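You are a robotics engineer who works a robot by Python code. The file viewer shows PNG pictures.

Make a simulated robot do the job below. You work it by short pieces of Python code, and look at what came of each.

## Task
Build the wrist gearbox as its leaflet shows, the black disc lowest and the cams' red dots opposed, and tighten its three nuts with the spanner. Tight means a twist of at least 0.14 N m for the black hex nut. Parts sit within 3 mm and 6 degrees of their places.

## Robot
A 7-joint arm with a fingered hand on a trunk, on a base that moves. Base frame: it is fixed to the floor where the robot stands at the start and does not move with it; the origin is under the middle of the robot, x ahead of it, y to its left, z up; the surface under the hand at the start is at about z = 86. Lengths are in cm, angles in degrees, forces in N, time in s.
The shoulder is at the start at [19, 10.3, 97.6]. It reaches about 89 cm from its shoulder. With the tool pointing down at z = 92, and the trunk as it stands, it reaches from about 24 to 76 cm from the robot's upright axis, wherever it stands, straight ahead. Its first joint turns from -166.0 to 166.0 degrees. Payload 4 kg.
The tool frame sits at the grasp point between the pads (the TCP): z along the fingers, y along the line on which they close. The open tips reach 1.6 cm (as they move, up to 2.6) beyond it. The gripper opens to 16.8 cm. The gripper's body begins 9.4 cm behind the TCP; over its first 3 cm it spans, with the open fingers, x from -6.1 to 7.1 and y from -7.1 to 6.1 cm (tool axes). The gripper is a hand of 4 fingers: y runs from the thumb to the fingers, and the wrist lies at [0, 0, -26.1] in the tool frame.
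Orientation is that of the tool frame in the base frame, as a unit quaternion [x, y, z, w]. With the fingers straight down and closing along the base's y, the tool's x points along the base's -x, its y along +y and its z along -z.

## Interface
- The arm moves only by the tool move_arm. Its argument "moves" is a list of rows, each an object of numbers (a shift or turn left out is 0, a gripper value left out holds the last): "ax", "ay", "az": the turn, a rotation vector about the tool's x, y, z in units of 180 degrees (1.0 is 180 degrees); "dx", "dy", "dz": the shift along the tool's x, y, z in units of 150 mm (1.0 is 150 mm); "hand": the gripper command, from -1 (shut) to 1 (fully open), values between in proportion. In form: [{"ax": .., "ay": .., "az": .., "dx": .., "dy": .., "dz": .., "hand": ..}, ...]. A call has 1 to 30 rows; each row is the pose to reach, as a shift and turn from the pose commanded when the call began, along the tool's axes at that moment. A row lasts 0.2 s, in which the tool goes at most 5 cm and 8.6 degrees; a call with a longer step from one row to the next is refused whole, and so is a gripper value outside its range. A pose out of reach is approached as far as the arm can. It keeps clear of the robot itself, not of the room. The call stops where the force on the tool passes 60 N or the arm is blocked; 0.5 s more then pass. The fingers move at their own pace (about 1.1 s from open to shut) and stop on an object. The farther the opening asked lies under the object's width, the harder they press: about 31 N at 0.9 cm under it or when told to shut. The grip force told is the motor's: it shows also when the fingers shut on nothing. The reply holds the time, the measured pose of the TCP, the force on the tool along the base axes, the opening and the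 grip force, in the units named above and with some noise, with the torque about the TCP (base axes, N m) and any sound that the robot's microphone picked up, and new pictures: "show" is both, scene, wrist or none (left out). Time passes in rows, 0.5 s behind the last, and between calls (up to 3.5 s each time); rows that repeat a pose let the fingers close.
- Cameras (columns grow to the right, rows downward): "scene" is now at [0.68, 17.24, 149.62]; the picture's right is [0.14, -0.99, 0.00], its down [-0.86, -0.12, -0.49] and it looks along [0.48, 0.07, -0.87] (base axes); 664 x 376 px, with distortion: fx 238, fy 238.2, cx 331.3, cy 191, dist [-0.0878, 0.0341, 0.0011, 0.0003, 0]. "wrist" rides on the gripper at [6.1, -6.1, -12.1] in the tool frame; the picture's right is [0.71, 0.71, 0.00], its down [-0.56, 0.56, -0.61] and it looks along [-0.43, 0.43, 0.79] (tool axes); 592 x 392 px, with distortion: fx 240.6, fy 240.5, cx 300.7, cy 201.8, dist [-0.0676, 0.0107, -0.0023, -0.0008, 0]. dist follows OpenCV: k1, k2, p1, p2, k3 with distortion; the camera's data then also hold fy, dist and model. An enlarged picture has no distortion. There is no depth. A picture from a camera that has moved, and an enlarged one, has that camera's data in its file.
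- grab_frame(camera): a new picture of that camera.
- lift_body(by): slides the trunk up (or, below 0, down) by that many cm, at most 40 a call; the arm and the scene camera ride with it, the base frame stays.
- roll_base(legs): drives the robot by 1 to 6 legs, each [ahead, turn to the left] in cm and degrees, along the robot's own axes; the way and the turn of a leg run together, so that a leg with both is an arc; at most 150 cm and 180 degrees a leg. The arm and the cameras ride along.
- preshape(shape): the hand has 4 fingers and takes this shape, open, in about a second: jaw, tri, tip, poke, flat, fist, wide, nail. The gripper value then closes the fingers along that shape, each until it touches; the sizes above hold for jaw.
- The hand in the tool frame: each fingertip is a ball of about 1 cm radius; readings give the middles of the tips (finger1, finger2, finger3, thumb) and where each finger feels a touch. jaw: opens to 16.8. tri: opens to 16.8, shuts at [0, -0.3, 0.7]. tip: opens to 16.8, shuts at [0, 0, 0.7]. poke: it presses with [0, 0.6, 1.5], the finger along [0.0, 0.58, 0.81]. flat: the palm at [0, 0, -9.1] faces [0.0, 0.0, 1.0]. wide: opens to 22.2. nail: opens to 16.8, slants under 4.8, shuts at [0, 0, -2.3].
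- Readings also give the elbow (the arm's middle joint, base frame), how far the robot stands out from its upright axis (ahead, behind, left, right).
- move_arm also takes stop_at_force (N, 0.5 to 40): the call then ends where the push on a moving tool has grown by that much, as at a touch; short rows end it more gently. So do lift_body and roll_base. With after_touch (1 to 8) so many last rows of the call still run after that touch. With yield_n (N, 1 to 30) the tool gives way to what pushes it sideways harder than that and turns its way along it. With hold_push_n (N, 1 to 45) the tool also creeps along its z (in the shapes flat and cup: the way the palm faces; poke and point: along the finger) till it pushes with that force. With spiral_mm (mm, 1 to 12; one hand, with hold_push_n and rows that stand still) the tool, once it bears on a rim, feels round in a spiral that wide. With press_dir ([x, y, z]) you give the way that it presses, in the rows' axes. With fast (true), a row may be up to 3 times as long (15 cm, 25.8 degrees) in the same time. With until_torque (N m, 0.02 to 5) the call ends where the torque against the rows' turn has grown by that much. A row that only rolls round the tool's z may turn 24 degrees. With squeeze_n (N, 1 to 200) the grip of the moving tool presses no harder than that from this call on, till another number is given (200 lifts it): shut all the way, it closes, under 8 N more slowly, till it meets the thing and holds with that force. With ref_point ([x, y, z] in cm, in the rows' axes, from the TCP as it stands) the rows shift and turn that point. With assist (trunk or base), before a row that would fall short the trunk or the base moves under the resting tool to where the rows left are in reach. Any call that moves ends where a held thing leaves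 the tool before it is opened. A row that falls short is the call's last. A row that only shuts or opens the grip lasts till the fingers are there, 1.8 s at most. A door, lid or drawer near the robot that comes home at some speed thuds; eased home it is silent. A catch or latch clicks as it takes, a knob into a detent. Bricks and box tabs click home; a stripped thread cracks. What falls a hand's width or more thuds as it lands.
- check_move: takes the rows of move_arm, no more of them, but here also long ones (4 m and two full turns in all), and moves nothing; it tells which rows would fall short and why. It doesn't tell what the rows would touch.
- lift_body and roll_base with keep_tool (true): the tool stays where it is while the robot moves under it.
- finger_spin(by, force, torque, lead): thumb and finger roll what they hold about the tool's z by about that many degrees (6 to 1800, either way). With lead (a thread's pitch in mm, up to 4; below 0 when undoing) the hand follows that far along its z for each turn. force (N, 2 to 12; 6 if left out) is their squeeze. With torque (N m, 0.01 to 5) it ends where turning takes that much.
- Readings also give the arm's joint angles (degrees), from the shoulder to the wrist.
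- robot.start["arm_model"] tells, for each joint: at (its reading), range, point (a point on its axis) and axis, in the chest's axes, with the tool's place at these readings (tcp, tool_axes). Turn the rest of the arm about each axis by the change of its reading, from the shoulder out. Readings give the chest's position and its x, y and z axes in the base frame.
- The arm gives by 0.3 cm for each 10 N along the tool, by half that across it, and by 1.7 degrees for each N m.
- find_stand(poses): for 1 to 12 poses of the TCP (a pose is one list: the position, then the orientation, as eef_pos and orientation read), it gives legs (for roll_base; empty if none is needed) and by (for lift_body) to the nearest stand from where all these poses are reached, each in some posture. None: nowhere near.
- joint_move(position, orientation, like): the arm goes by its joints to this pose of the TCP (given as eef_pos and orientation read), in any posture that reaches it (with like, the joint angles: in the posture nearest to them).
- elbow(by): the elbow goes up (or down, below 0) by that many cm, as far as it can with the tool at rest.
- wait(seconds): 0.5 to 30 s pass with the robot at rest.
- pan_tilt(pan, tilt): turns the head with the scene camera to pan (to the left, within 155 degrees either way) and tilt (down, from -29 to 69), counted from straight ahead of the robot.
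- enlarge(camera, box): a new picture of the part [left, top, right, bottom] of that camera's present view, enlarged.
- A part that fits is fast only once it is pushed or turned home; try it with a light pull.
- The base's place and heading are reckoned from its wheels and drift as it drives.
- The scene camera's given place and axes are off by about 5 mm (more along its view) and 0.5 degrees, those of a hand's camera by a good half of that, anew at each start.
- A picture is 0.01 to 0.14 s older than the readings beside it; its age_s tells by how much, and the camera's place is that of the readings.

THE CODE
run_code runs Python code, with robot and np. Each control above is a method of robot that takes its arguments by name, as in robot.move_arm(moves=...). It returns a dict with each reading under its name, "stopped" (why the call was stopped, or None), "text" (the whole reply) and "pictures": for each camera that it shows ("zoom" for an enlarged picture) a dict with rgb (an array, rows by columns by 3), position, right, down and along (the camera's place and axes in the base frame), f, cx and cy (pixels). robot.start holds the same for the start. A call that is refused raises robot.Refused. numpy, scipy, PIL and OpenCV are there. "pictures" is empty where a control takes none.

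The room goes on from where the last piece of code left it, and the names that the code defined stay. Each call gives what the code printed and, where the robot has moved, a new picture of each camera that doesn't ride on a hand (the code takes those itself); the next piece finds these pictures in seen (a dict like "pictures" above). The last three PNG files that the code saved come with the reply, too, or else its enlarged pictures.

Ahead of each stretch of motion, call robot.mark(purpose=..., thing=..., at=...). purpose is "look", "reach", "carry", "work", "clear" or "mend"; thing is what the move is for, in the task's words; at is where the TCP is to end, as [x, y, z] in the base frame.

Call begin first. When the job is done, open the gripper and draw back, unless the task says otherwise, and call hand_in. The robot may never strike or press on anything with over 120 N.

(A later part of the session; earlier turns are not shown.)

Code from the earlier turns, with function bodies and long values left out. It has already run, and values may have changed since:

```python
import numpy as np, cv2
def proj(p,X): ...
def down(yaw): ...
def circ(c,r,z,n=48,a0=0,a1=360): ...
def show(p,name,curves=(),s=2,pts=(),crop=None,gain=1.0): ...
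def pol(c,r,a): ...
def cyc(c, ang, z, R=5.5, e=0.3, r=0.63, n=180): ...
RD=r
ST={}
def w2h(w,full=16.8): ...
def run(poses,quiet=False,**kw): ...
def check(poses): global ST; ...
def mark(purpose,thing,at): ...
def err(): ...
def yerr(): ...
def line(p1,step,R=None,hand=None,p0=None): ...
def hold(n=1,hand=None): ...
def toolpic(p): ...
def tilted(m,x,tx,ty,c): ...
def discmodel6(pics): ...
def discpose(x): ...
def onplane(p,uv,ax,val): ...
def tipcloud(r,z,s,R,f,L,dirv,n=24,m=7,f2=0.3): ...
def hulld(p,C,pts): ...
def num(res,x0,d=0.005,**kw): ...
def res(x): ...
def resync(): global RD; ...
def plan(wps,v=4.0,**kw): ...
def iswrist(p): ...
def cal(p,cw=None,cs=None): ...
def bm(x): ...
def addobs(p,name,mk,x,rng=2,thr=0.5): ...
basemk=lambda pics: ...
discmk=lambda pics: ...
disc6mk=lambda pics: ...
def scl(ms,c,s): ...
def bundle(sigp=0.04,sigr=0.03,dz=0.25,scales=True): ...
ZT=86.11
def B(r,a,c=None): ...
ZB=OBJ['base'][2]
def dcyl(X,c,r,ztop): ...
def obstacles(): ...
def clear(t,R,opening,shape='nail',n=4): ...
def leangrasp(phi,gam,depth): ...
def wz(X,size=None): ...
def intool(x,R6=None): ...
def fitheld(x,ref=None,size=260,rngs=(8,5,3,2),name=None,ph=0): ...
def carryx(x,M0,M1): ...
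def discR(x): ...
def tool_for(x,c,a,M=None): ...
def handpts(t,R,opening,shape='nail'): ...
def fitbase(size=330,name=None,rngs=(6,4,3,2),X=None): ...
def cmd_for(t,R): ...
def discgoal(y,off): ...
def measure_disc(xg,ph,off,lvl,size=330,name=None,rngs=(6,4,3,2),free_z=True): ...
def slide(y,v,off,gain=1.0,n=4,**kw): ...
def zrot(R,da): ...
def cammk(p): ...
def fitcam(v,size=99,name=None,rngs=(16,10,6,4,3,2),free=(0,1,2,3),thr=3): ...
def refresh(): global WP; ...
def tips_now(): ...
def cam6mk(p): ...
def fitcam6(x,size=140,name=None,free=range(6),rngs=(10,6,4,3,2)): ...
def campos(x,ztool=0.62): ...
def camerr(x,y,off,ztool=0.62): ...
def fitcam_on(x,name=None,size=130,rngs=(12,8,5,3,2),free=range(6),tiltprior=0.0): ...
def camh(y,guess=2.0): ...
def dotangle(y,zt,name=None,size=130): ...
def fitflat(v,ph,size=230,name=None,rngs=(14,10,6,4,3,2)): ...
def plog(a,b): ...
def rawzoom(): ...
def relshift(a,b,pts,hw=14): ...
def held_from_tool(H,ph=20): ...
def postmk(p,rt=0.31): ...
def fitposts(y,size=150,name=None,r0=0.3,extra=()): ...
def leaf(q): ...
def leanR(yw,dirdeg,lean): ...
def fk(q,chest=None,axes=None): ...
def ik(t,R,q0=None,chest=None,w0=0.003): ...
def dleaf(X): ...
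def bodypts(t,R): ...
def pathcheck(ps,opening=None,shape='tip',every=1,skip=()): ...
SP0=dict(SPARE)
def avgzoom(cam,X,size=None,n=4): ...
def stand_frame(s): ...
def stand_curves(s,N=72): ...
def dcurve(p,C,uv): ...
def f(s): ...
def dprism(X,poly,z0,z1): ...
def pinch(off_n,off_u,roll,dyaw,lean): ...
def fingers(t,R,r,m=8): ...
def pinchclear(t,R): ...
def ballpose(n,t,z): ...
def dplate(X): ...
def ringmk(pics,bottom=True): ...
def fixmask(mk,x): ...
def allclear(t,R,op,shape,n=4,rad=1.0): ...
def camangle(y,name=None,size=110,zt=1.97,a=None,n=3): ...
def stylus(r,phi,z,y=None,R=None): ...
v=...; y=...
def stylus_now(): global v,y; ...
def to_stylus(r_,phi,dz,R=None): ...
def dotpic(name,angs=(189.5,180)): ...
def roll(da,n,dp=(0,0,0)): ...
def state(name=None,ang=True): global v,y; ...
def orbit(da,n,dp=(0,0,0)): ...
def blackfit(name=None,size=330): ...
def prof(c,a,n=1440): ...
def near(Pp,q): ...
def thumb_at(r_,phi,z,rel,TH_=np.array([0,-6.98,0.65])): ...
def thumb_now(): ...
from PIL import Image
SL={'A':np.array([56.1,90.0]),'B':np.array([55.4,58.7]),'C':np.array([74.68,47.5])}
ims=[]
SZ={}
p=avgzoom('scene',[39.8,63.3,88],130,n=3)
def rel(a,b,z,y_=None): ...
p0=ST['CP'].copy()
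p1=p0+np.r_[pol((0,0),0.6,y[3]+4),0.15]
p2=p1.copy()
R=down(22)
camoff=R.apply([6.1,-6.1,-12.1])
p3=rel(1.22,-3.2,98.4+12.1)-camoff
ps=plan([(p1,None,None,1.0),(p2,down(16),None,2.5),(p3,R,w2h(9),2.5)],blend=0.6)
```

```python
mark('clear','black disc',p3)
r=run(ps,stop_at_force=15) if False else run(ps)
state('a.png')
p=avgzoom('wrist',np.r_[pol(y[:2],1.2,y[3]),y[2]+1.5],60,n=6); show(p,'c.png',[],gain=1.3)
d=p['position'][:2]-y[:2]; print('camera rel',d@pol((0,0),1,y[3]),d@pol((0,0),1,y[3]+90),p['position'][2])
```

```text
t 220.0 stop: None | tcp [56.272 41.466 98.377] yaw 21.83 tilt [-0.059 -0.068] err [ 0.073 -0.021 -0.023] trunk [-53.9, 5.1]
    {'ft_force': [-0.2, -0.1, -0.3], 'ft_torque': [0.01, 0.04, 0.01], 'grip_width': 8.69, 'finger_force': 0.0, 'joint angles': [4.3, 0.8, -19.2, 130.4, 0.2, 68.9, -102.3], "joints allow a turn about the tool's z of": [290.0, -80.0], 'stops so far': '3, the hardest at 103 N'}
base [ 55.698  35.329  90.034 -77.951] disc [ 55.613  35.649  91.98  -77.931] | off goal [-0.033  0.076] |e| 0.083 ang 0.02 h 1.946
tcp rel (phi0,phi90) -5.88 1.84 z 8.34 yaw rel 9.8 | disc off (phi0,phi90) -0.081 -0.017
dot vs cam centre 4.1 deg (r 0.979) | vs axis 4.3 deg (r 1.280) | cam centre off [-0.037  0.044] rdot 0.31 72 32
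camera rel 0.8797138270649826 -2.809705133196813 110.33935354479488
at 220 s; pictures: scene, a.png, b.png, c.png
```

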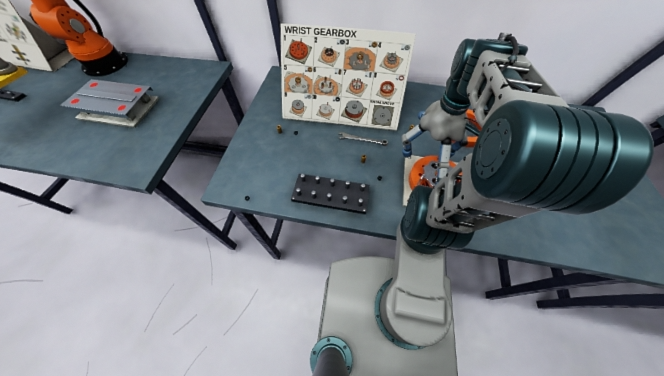

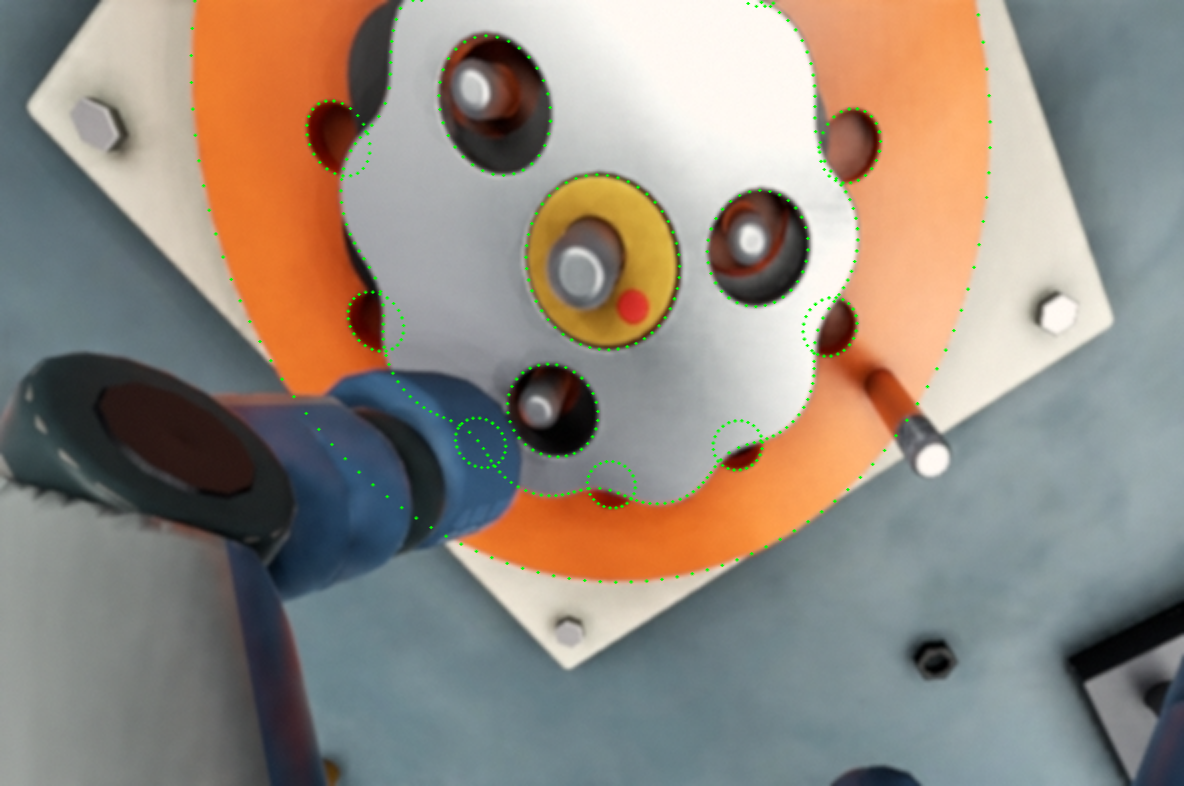

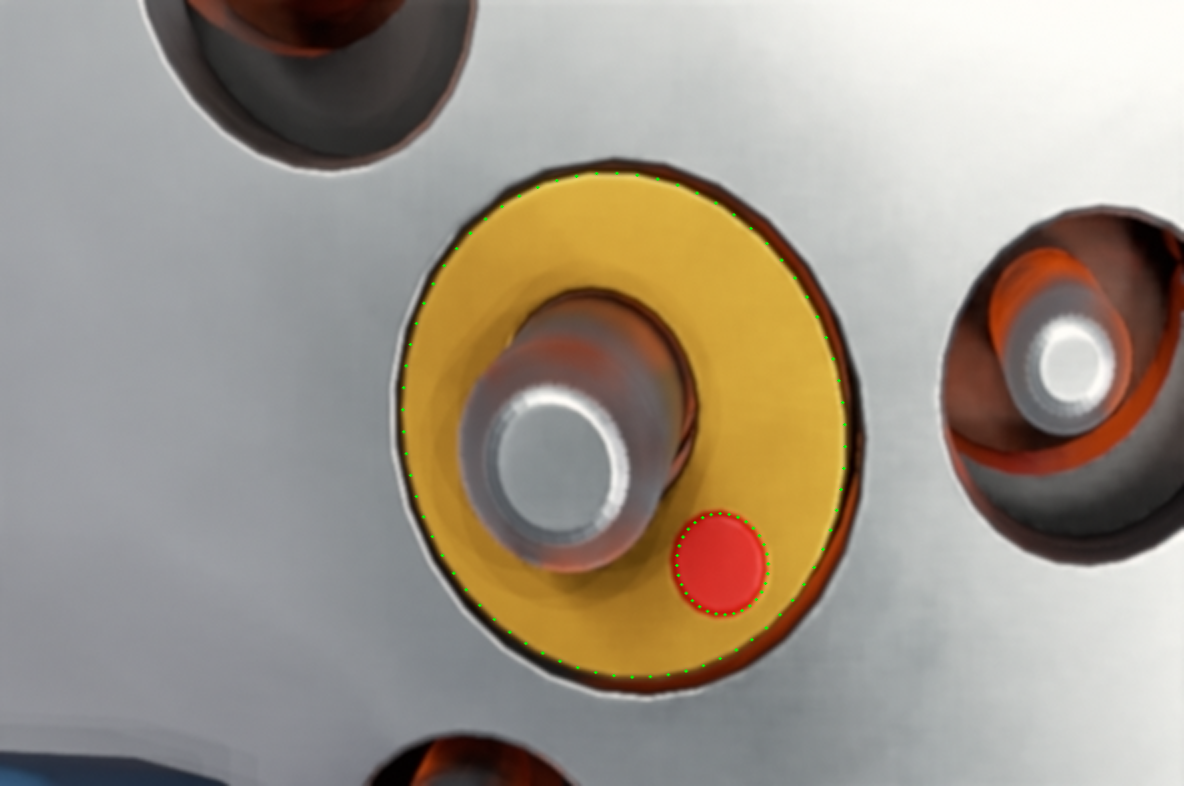

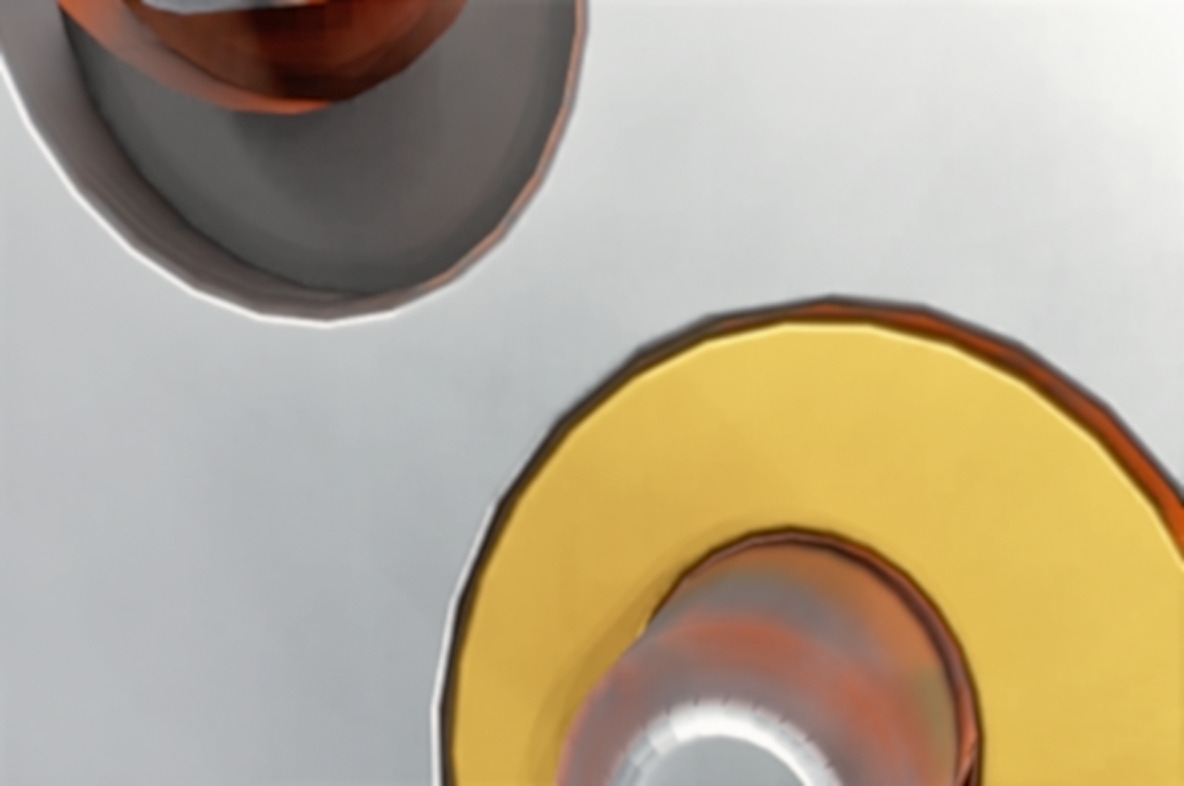

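```python
def flank(v_,y_,phi0,phi1,rho=0.98):
    C=cyc(v_[:2],v_[3]+20,v_[2],5.5,0.25,0.62,1440)[:,:2]; T=np.roll(C,-1,0)-np.roll(C,1,0); T/=np.linalg.norm(T,axis=1)[:,None]; N=np.c_[T[:,1],-T[:,0]]
    d=C-v_[:2]; N*=np.sign((N*d).sum(1))[:,None]; ph=(np.degrees(np.arctan2(d[:,1],d[:,0]))-y_[3])%360
    lev=d[:,0]*(-N[:,1])-d[:,1]*(-N[:,0]); k=np.where((ph>phi0)&(ph<phi1))[0]
    for i in k[::8]:
        b=C[i]+rho*N[i]-y_[:2]; print('phi %.1f lever %.2f push dir %.0f ball r %.2f phi %.1f'%(ph[i],lev[i],(np.degrees(np.arctan2(-N[i,1],-N[i,0]))-y_[3])%360,np.hypot(*b),(np.degrees(np.arctan2(b[1],b[0]))-y_[3])%360))
    return C,N,ph,lev
C_,N_,ph_,lev_=flank(v,y,280,300)
xb=blackfit()
```

```text
phi 280.0 lever 0.00 push dir 100 ball r 6.08 phi 276.9
phi 282.2 lever -0.48 push dir 108 ball r 6.05 phi 280.0
phi 284.3 lever -0.95 push dir 115 ball r 5.99 phi 283.0
phi 286.4 lever -1.38 push dir 122 ball r 5.92 phi 285.8
phi 288.2 lever -1.75 push dir 129 ball r 5.83 phi 288.5
phi 289.9 lever -2.05 push dir 134 ball r 5.73 phi 290.8
phi 291.5 lever -2.22 push dir 139 ball r 5.64 phi 292.9
phi 293.1 lever -2.22 push dir 141 ball r 5.56 phi 294.6
phi 294.9 lever -1.93 push dir 139 ball r 5.50 phi 295.8
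phi 297.1 lever -1.19 push dir 132 ball r 5.47 phi 296.6
fit n 47 med|r| 0.08 inl 0.83
black off (phi0,phi90) 0.023 -0.010 ang -2.12 114
at 220 s; pictures: 1013_zoom.png
```

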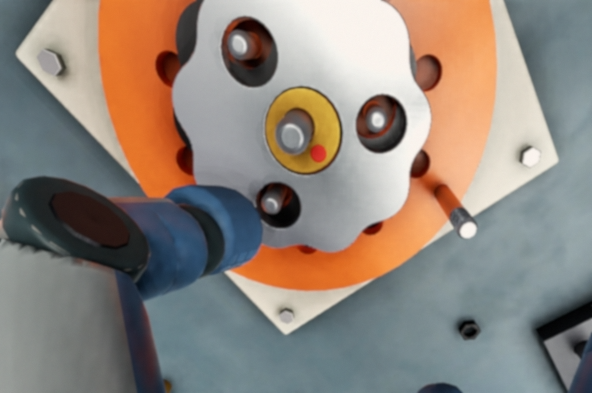

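```python
SPARE=SP0
R=down(-51); TH=np.array([0,-6.98,0.65])
b=np.r_[pol(y[:2],5.70,y[3]+291.5)+pol((0,0),0.45,y[3]+315),y[2]+2.15]
tg=b-R.apply(TH); pa=tg.copy(); pa[2]=98.0
ps=plan([(pa,R,w2h(12.3)),(tg+[0,0,2],R,w2h(12.0),2.5),(tg,R,w2h(12.0),1.2)],blend=0.8)
print(tg); pathcheck(ps); check(ps)
q,e=ik(tg,R); _,_,pts,axs=fk(q); print(q,e)
def shoulder_clear(t,R,op=3,shape='tip',q0=None):
    q,e=ik(t,R,q0); _,_,pts,axs=fk(q); X=np.vstack([handpts(t,R,op,shape),bodypts(t,R)[0]]); d=X-pts[1]; a=d@axs[1]; rad=np.linalg.norm(d-np.outer(a,axs[1]),axis=1)
    return round(float(np.hypot(rad,np.maximum(0,np.abs(a)-8)).min()),1),q.round(0)
print(shoulder_clear(tg,R,12),[shoulder_clear(p_,R_,12)[0] for p_,R_,_ in ps])
```

```text
[56.127 36.194 92.834]
[('base', (1.15, 14)), ('shaft', (2.38, 2)), ('stud0', (2.53, 12)), ('stud1', (2.56, 14)), ('stud2', (2.59, 7)), ('post1', (3.64, 14))]
15 rows: every row is in reach
[  0.132  21.485 -14.823 138.547  -0.002  56.267 -45.713] 0.0014477521029960516
(14.0, array([  0.,  21., -15., 139.,  -0.,  56., -46.])) [10.5, 10.2, 9.9, 9.9, 10.2, 10.7, 11.4, 12.4, 13.4, 14.6, 15.2, 14.7, 14.2, 14.0, 14.0]
at 220 s; pictures: scene
```

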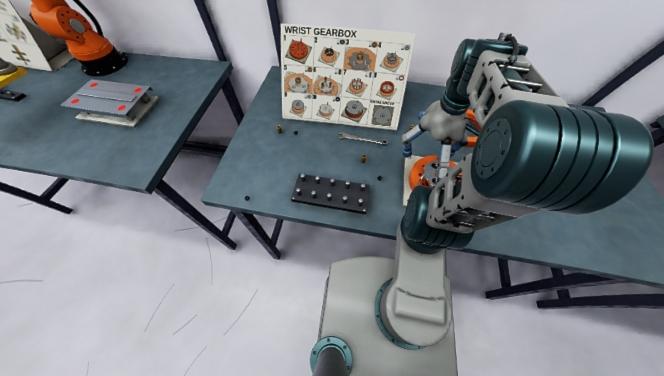

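```python
pm=(ST['CP']+pa)/2+[2.0,0,0.2]
ps=plan([(pm,down(-10),w2h(11)),(pa,R,w2h(12.0)),(tg+[0,0,2],R,w2h(12.0),2.5),(tg,R,w2h(12.0),1.2)],blend=1.0)
print([shoulder_clear(p_,R_,12)[0] for p_,R_,_ in ps])
mark('mend','upper cam',tg)
r=run(ps)
state('a.png'); thumb_now(); xb=blackfit('c.png')
```

```text
[10.6, 10.5, 10.7, 11.1, 11.8, 12.4, 12.8, 13.4, 14.1, 15.0, 15.3, 14.7, 14.2, 14.0, 14.0]
t 223.4 stop: None | tcp [56.304 36.232 93.021] yaw -51.01 tilt [-0.072 -0.119] err [0.177 0.038 0.187] trunk [-53.9, 5.1]
    {'ft_force': [1.1, -0.5, 0.4], 'ft_torque': [-0.03, 0.0, -0.01], 'grip_width': 12.01, 'finger_force': 0.1, 'joint angles': [-0.3, 22.1, -14.4, 137.7, 0.1, 56.8, -46.0], "joints allow a turn about the tool's z of": [230.0, -150.0], 'stops so far': '3, the hardest at 103 N'}
base [ 55.917  35.36   90.079 -77.866] disc [ 55.803  35.676  92.068 -77.807] | off goal [-0.061  0.071] |e| 0.094 ang 0.06 h 1.990
tcp rel (phi0,phi90) -0.77 0.56 z 2.94 yaw rel -63.1 | disc off (phi0,phi90) -0.082 -0.045
dot vs cam centre 3.6 deg (r 0.973) | vs axis 3.0 deg (r 1.261) | cam centre off [-0.012  0.037] rdot 0.31 60 32
thumb r 6.08 phi -66.8 z 2.25 None
fit n 53 med|r| 0.20 inl 1.00
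black off (phi0,phi90) 0.030 -0.038 ang -1.96 53
at 223 s; pictures: scene, a.png, b.png, c.png
```

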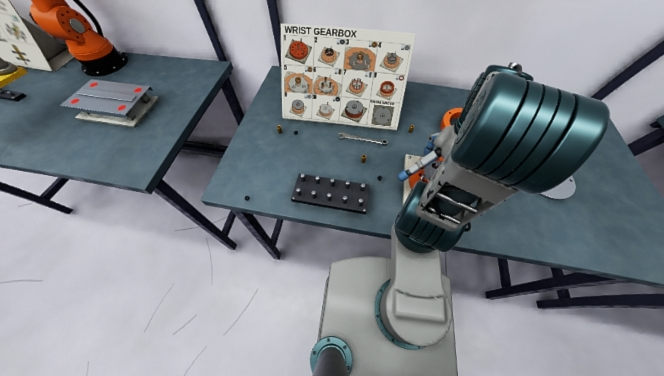

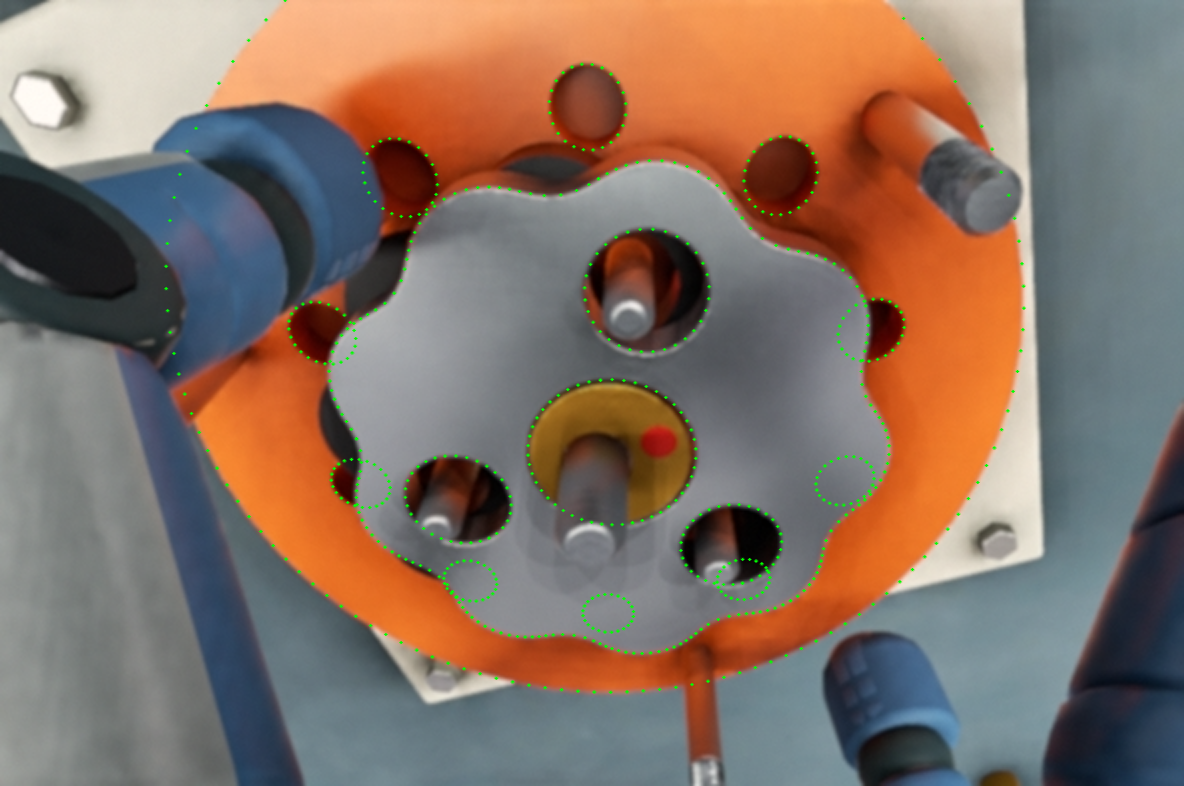

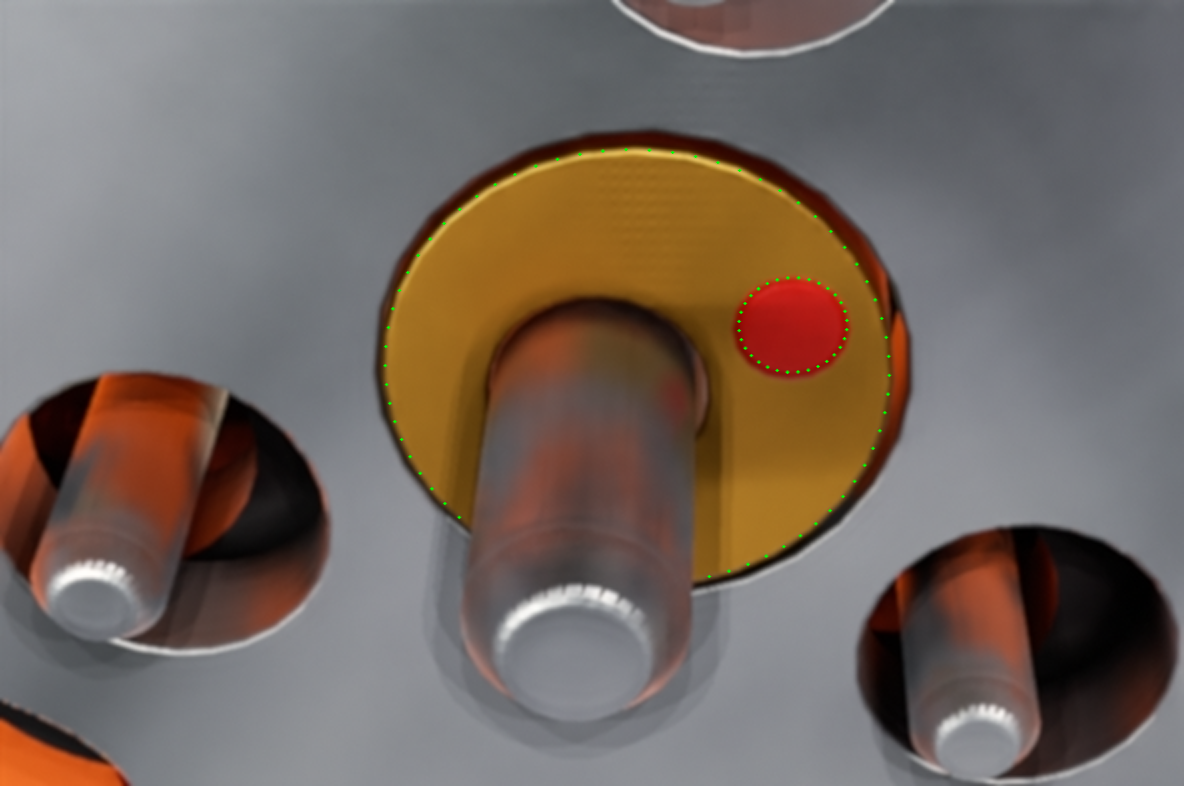

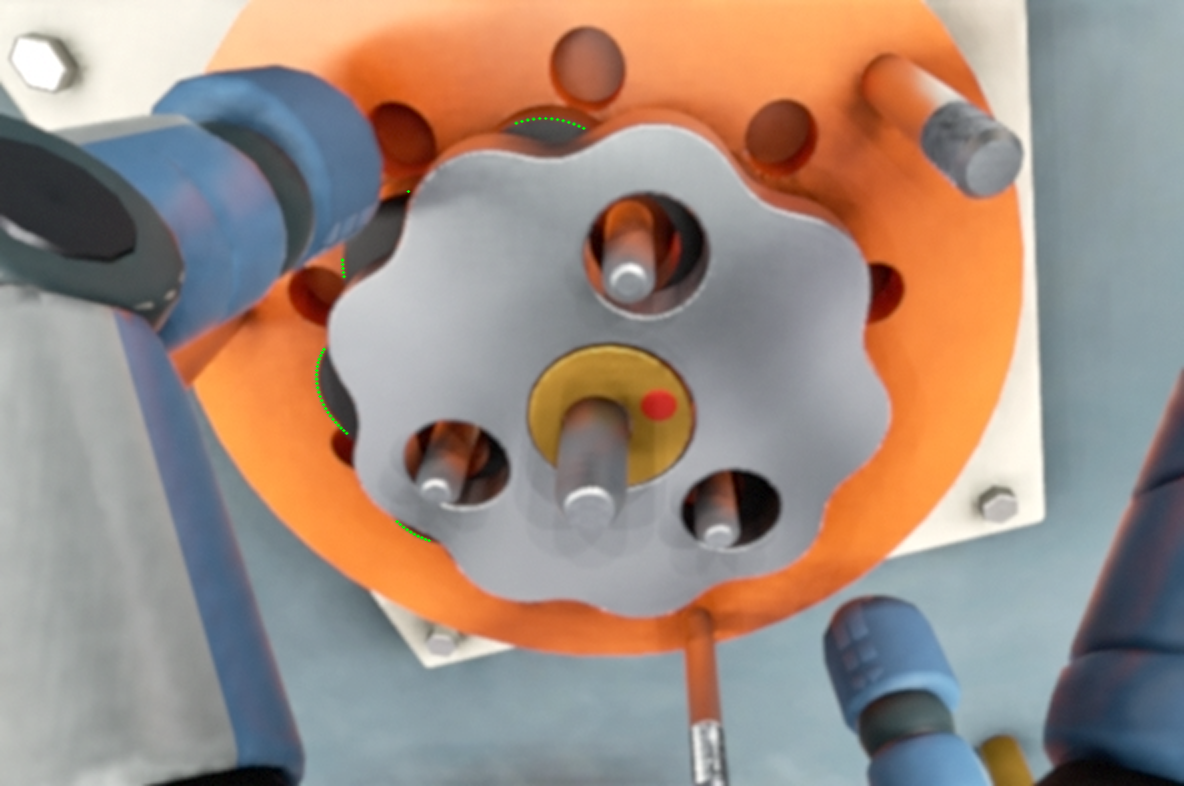

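```python
dp=np.r_[pol((0,0),0.68,y[3]+138),-0.13]
mark('mend','upper cam',ST['CP']+dp)
r=run(line(ST['CP']+dp,0.25))
state('a.png'); thumb_now(); xb=blackfit()
```

```text
t 224.4 stop: None | tcp [56.53  36.78  92.816] yaw -51.04 tilt [-0.041 -0.104] err [ 0.064 -0.004  0.112] trunk [-53.9, 5.1]
    {'ft_force': [-1.0, 0.0, -0.6], 'ft_torque': [0.03, -0.03, 0.03], 'grip_width': 12.1, 'finger_force': 0.0, 'touch': [None, None, None, [0.18, -6.17, 0.76]], 'joint angles': [-1.0, 21.8, -13.6, 137.4, 0.1, 56.2, -45.0], "joints allow a turn about the tool's z of": [230.0, -150.0], 'stops so far': '3, the hardest at 103 N'}
base [ 55.866  35.373  90.084 -77.947] disc [ 55.761  35.687  92.069 -77.889] | off goal [-0.053  0.069] |e| 0.087 ang 0.06 h 1.985
tcp rel (phi0,phi90) -1.24 0.94 z 2.73 yaw rel -63.1 | disc off (phi0,phi90) -0.079 -0.037
dot vs cam centre 3.5 deg (r 0.972) | vs axis 2.8 deg (r 1.255) | cam centre off [-0.008  0.032] rdot 0.31 59 32
thumb r 5.66 phi -69.5 z 2.05 [None, None, None, [0.18, -6.17, 0.76]]
fit n 43 med|r| 0.12 inl 0.98
black off (phi0,phi90) 0.030 -0.032 ang -1.84 43
at 224 s; pictures: scene, a.png, b.png
```

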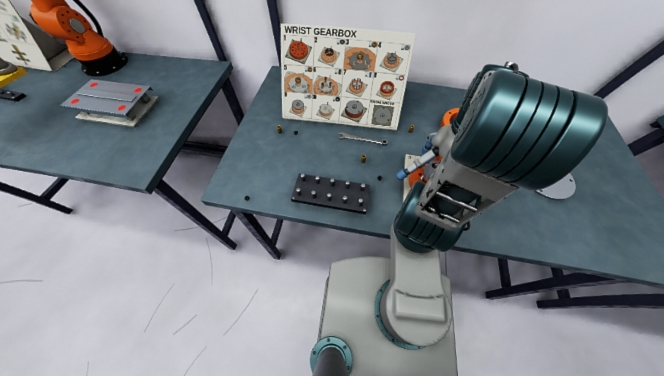

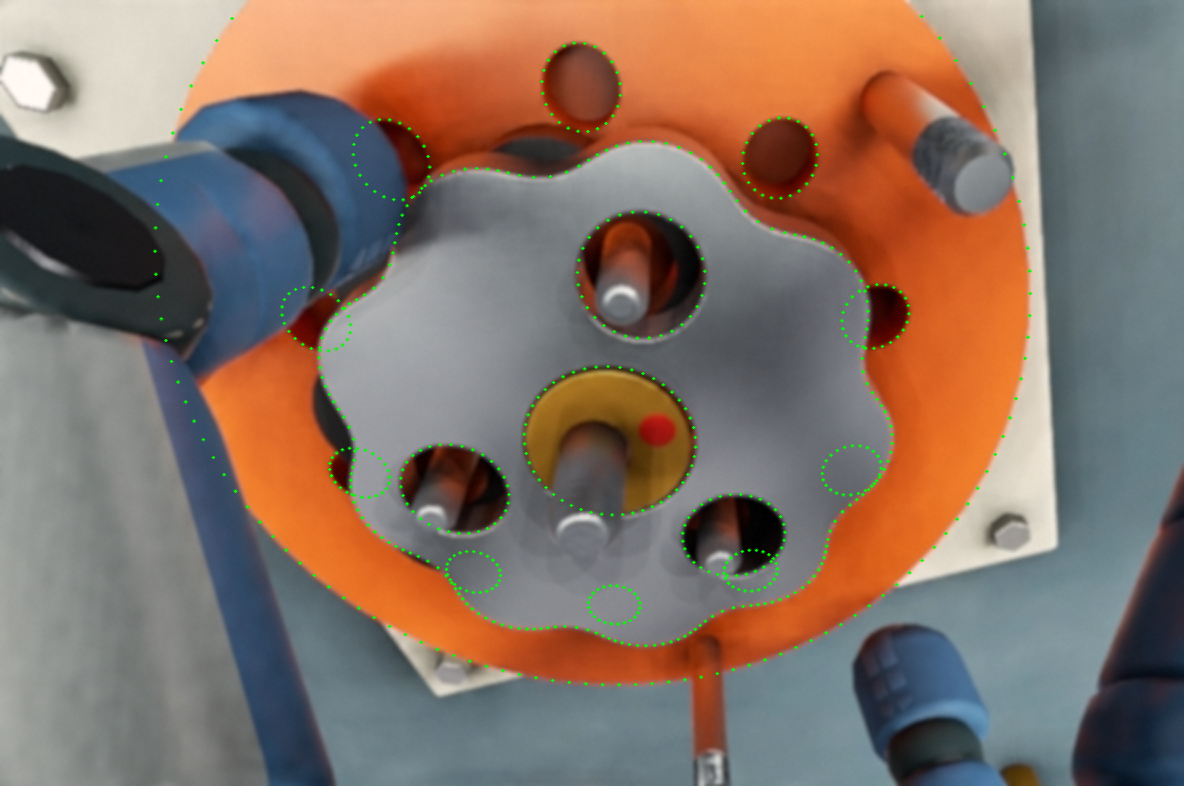

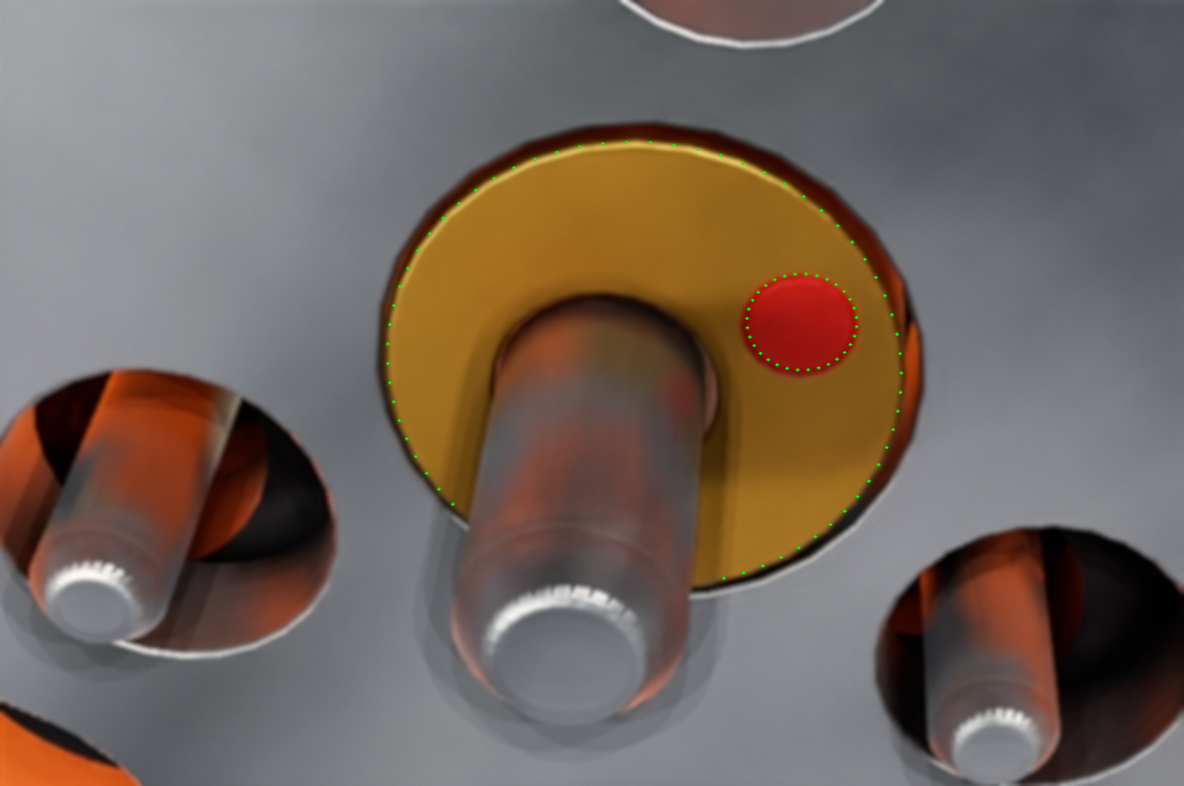

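```python
dp=np.r_[pol((0,0),0.30,y[3]+142),0.0]
mark('mend','upper cam',ST['CP']+dp)
r=run(line(ST['CP']+dp,0.15))
state('a.png'); thumb_now(); xb=blackfit()
```

```text
t 225.1 stop: None | tcp [56.682 37.112 92.703] yaw -51.01 tilt [ 0.014 -0.027] err [ 0.085  0.058 -0.001] trunk [-53.9, 5.1]
    {'ft_force': [0.0, -1.1, -0.4], 'ft_torque': [-0.01, 0.06, 0.03], 'grip_width': 11.97, 'finger_force': 0.0, 'touch': [None, None, None, [0.09, -6.53, 0.79]], 'joint angles': [-1.4, 21.6, -13.3, 137.1, 0.1, 56.2, -44.5], "joints allow a turn about the tool's z of": [230.0, -150.0], 'stops so far': '3, the hardest at 103 N'}
base [ 55.901  35.405  89.967 -77.903] disc [ 55.825  35.725  91.954 -78.846] | off goal [-0.024  0.075] |e| 0.079 ang -0.94 h 1.987
tcp rel (phi0,phi90) -1.50 1.12 z 2.74 yaw rel -63.1 | disc off (phi0,phi90) -0.079 -0.007
dot vs cam centre 3.6 deg (r 0.967) | vs axis 2.4 deg (r 1.248) | cam centre off [0.    0.032] rdot 0.31 60 32
thumb r 5.40 phi -71.6 z 2.05 [None, None, None, [0.09, -6.53, 0.79]]
fit n 42 med|r| 0.12 inl 0.98
black off (phi0,phi90) 0.031 -0.037 ang -1.96 42
at 225 s; pictures: scene, a.png, b.png
```

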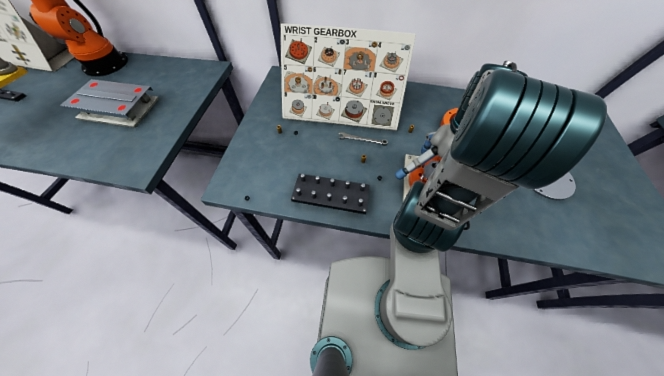

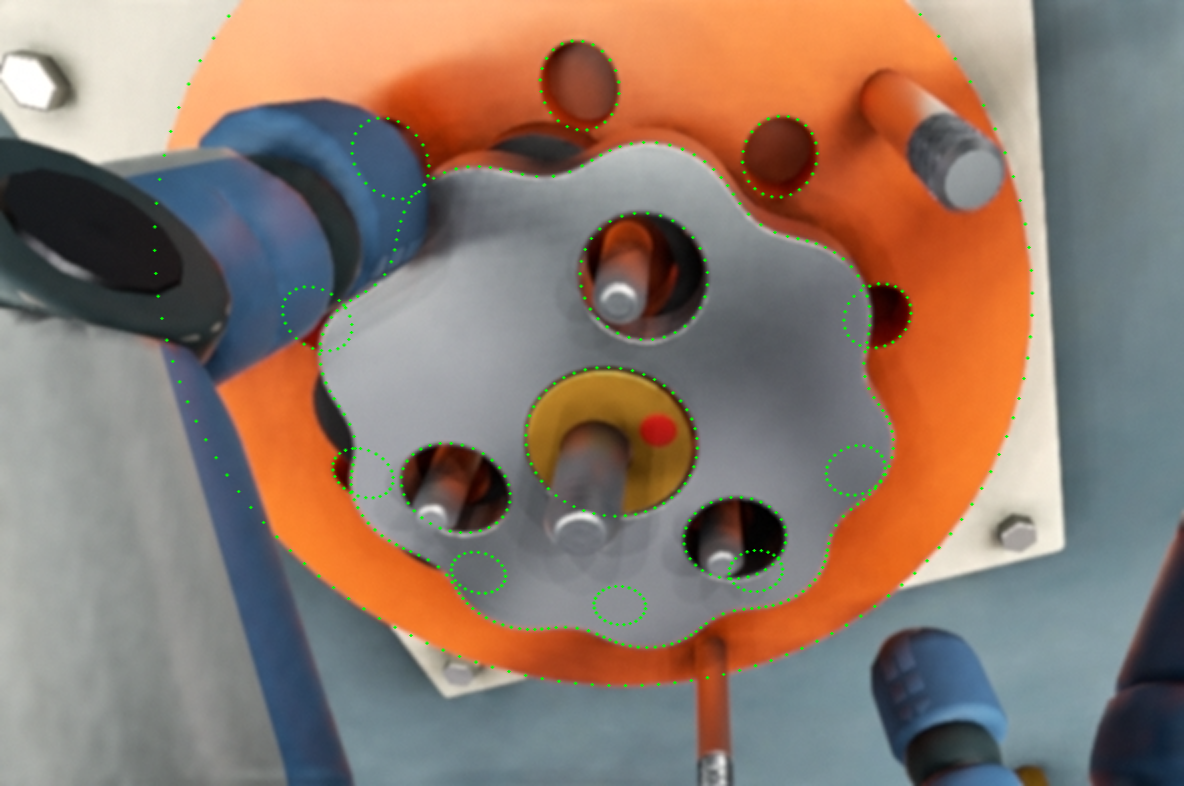

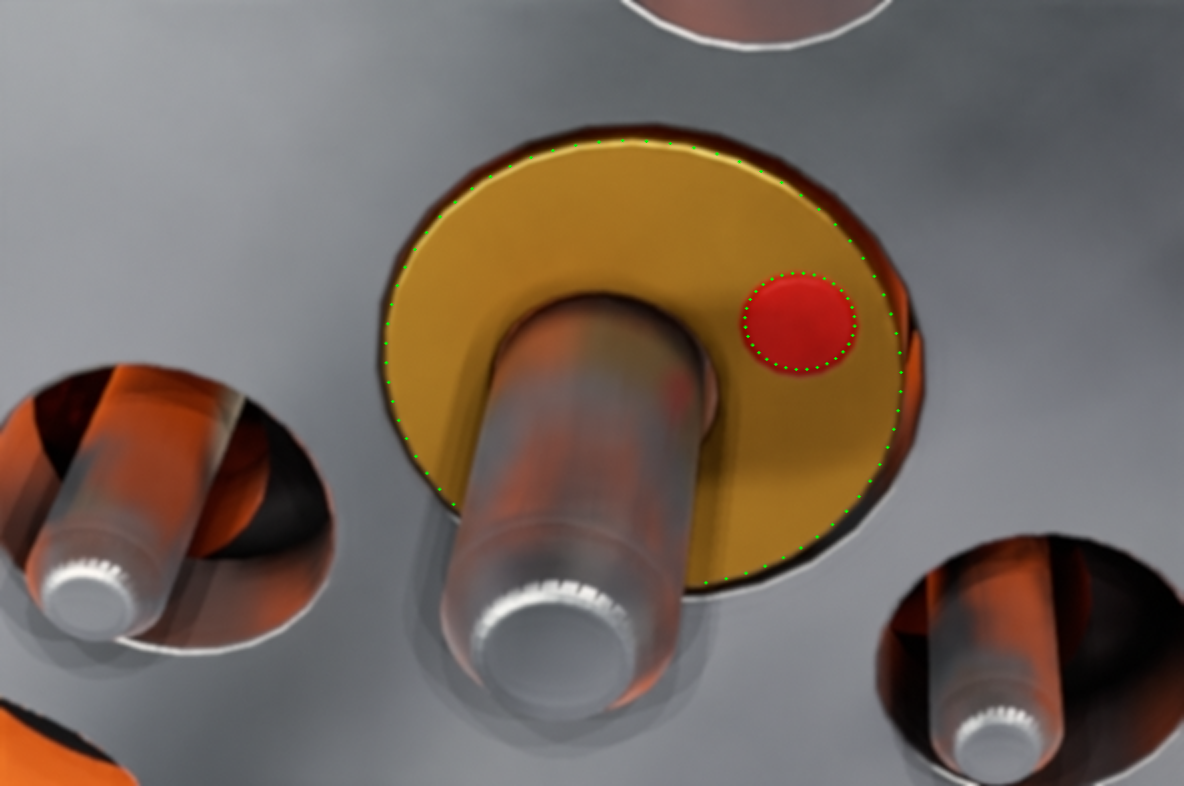

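```python
dp=np.r_[pol((0,0),0.20,y[3]+105),0.0]
mark('mend','upper cam',ST['CP']+dp)
r=run(line(ST['CP']+dp,0.1))
state('a.png'); thumb_now(); xb=blackfit()
```

```text
t 225.9 stop: None | tcp [56.836 37.233 92.785] yaw -50.94 tilt [-0.259 -0.207] err [0.06  0.089 0.081] trunk [-53.9, 5.1]
    {'ft_force': [-1.1, -1.8, 1.5], 'ft_torque': [-0.03, 0.07, 0.06], 'grip_width': 11.98, 'finger_force': 0.0, 'touch': [None, None, None, [0.08, -6.71, 0.86]], 'joint angles': [-1.6, 21.4, -12.7, 136.6, 0.4, 56.3, -44.3], "joints allow a turn about the tool's z of": [230.0, -150.0], 'stops so far': '3, the hardest at 103 N'}
base [ 55.869  35.361  90.03  -77.929] disc [ 55.821  35.682  92.02  -81.226] | off goal [0.004 0.076] |e| 0.076 ang -3.30 h 1.990
tcp rel (phi0,phi90) -1.63 1.34 z 2.75 yaw rel -63.0 | disc off (phi0,phi90) -0.073 0.020
dot vs cam centre 2.4 deg (r 0.971) | vs axis 0.4 deg (r 1.246) | cam centre off [0.026 0.032] rdot 0.31 59 32
thumb r 5.24 phi -72.8 z 2.21 [None, None, None, [0.08, -6.71, 0.86]]
fit n 43 med|r| 0.15 inl 0.95
black off (phi0,phi90) 0.039 -0.034 ang -2.06 43
at 226 s; pictures: scene, a.png, b.png
```

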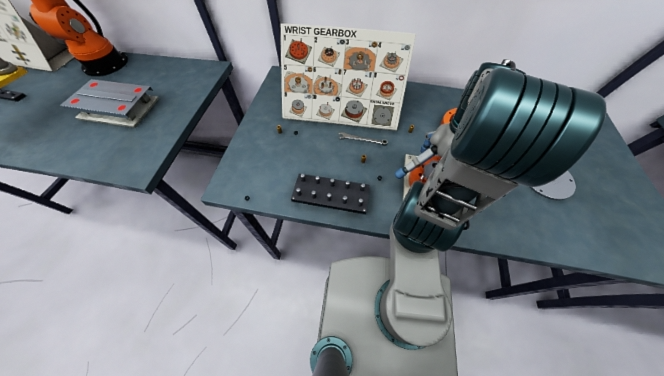

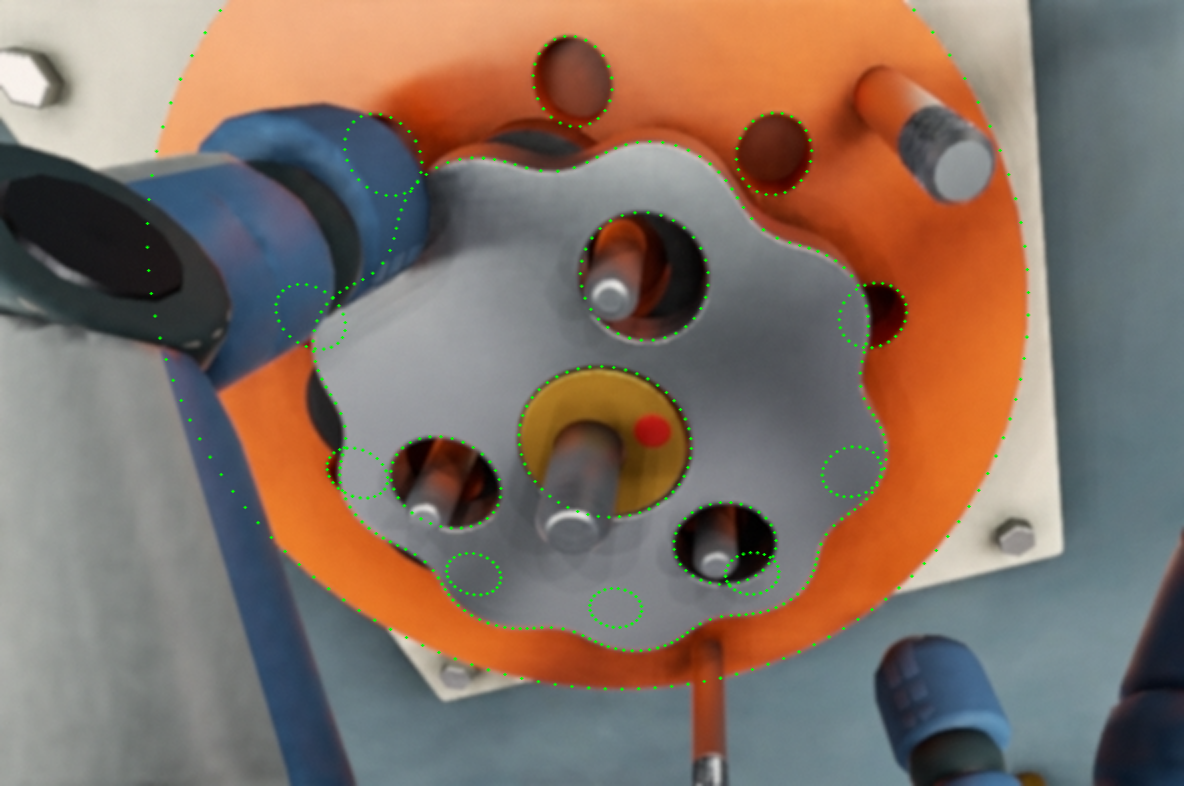

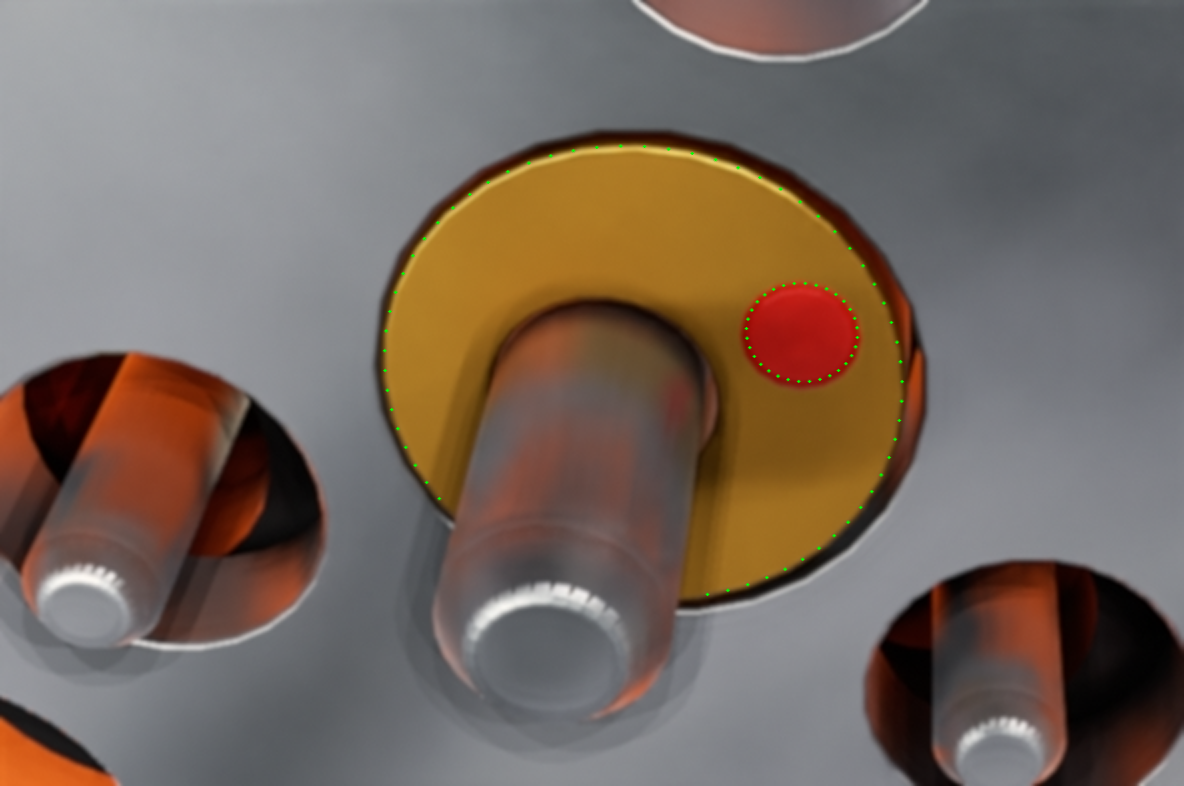

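```python
C_,N_,ph_,lev_=flank(v,y,297,315)
i=np.where((ph_>297)&(ph_<315))[0]; i=i[np.argmax(lev_[i])]+6
bc=C_[i]+0.98*N_[i]; n_=N_[i]
t,R=ST['M']; bn=(t+R.apply(RD['fingertips'][3]))[:2]
d0=bc+0.12*n_-bn; d1=bc-0.40*n_-bn; print(d0,d1,lev_[i])
p0=ST['CP'].copy(); out=np.r_[pol((0,0),0.35,y[3]+300),0]
ps=[(p0+out,ST['CR'],None),(p0+(out+np.r_[d0,0])/2+np.r_[pol((0,0),0.1,y[3]+296),0],ST['CR'],None),(p0+np.r_[d0,0],ST['CR'],None)]+line(p0+np.r_[d1,0],0.18,p0=p0+np.r_[d0,0])
mark('mend','grey disc',ps[-1][0])
r=run(ps)
state('a.png'); thumb_now(); xb=blackfit()
```

```text
phi 297.1 lever 0.16 push dir 115 ball r 5.45 phi 293.8
phi 299.9 lever 1.31 push dir 104 ball r 5.46 phi 294.2
phi 302.1 lever 1.98 push dir 97 ball r 5.48 phi 295.0
phi 303.8 lever 2.23 push dir 96 ball r 5.53 phi 296.4
phi 305.4 lever 2.21 push dir 98 ball r 5.59 phi 298.2
phi 307.0 lever 2.02 push dir 103 ball r 5.67 phi 300.4
phi 308.7 lever 1.71 push dir 109 ball r 5.74 phi 303.0
phi 310.6 lever 1.33 push dir 115 ball r 5.80 phi 305.8
phi 312.6 lever 0.89 push dir 123 ball r 5.84 phi 308.8
phi 314.8 lever 0.42 push dir 130 ball r 5.87 phi 311.9
[ 0.206 -1.125] [ 0.691 -0.939] 2.193548047885771
t 227.5 stop: None | tcp [57.598 36.361 92.686] yaw -51.06 tilt [-0.05  -0.184] err [ 0.131  0.156 -0.018] trunk [-53.9, 5.1]
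    {'ft_force': [-1.6, 0.5, 0.6], 'ft_torque': [-0.05, 0.05, -0.02], 'grip_width': 12.1, 'finger_force': 0.1, 'touch': [None, None, None, [-0.22, -6.56, 0.82]], 'joint angles': [-0.3, 21.3, -11.2, 135.3, 0.2, 56.0, -45.3], "joints allow a turn about the tool's z of": [230.0, -150.0], 'stops so far': '3, the hardest at 103 N'}
base [ 55.919  35.389  89.968 -77.867] disc [ 55.925  35.684  91.951 -79.881] | off goal [0.058 0.05 ] |e| 0.077 ang -2.01 h 1.983
tcp rel (phi0,phi90) -0.60 1.85 z 2.72 yaw rel -63.2 | disc off (phi0,phi90) -0.037 0.068
dot vs cam centre 2.8 deg (r 0.976) | vs axis 0.4 deg (r 1.246) | cam centre off [0.035 0.029] rdot 0.32 59 32
thumb r 5.16 phi -59.7 z 2.00 [None, None, None, [-0.22, -6.56, 0.82]]
fit n 48 med|r| 0.16 inl 0.94
black off (phi0,phi90) 0.030 -0.039 ang -1.69 49
at 227 s; pictures: scene, a.png, b.png
```

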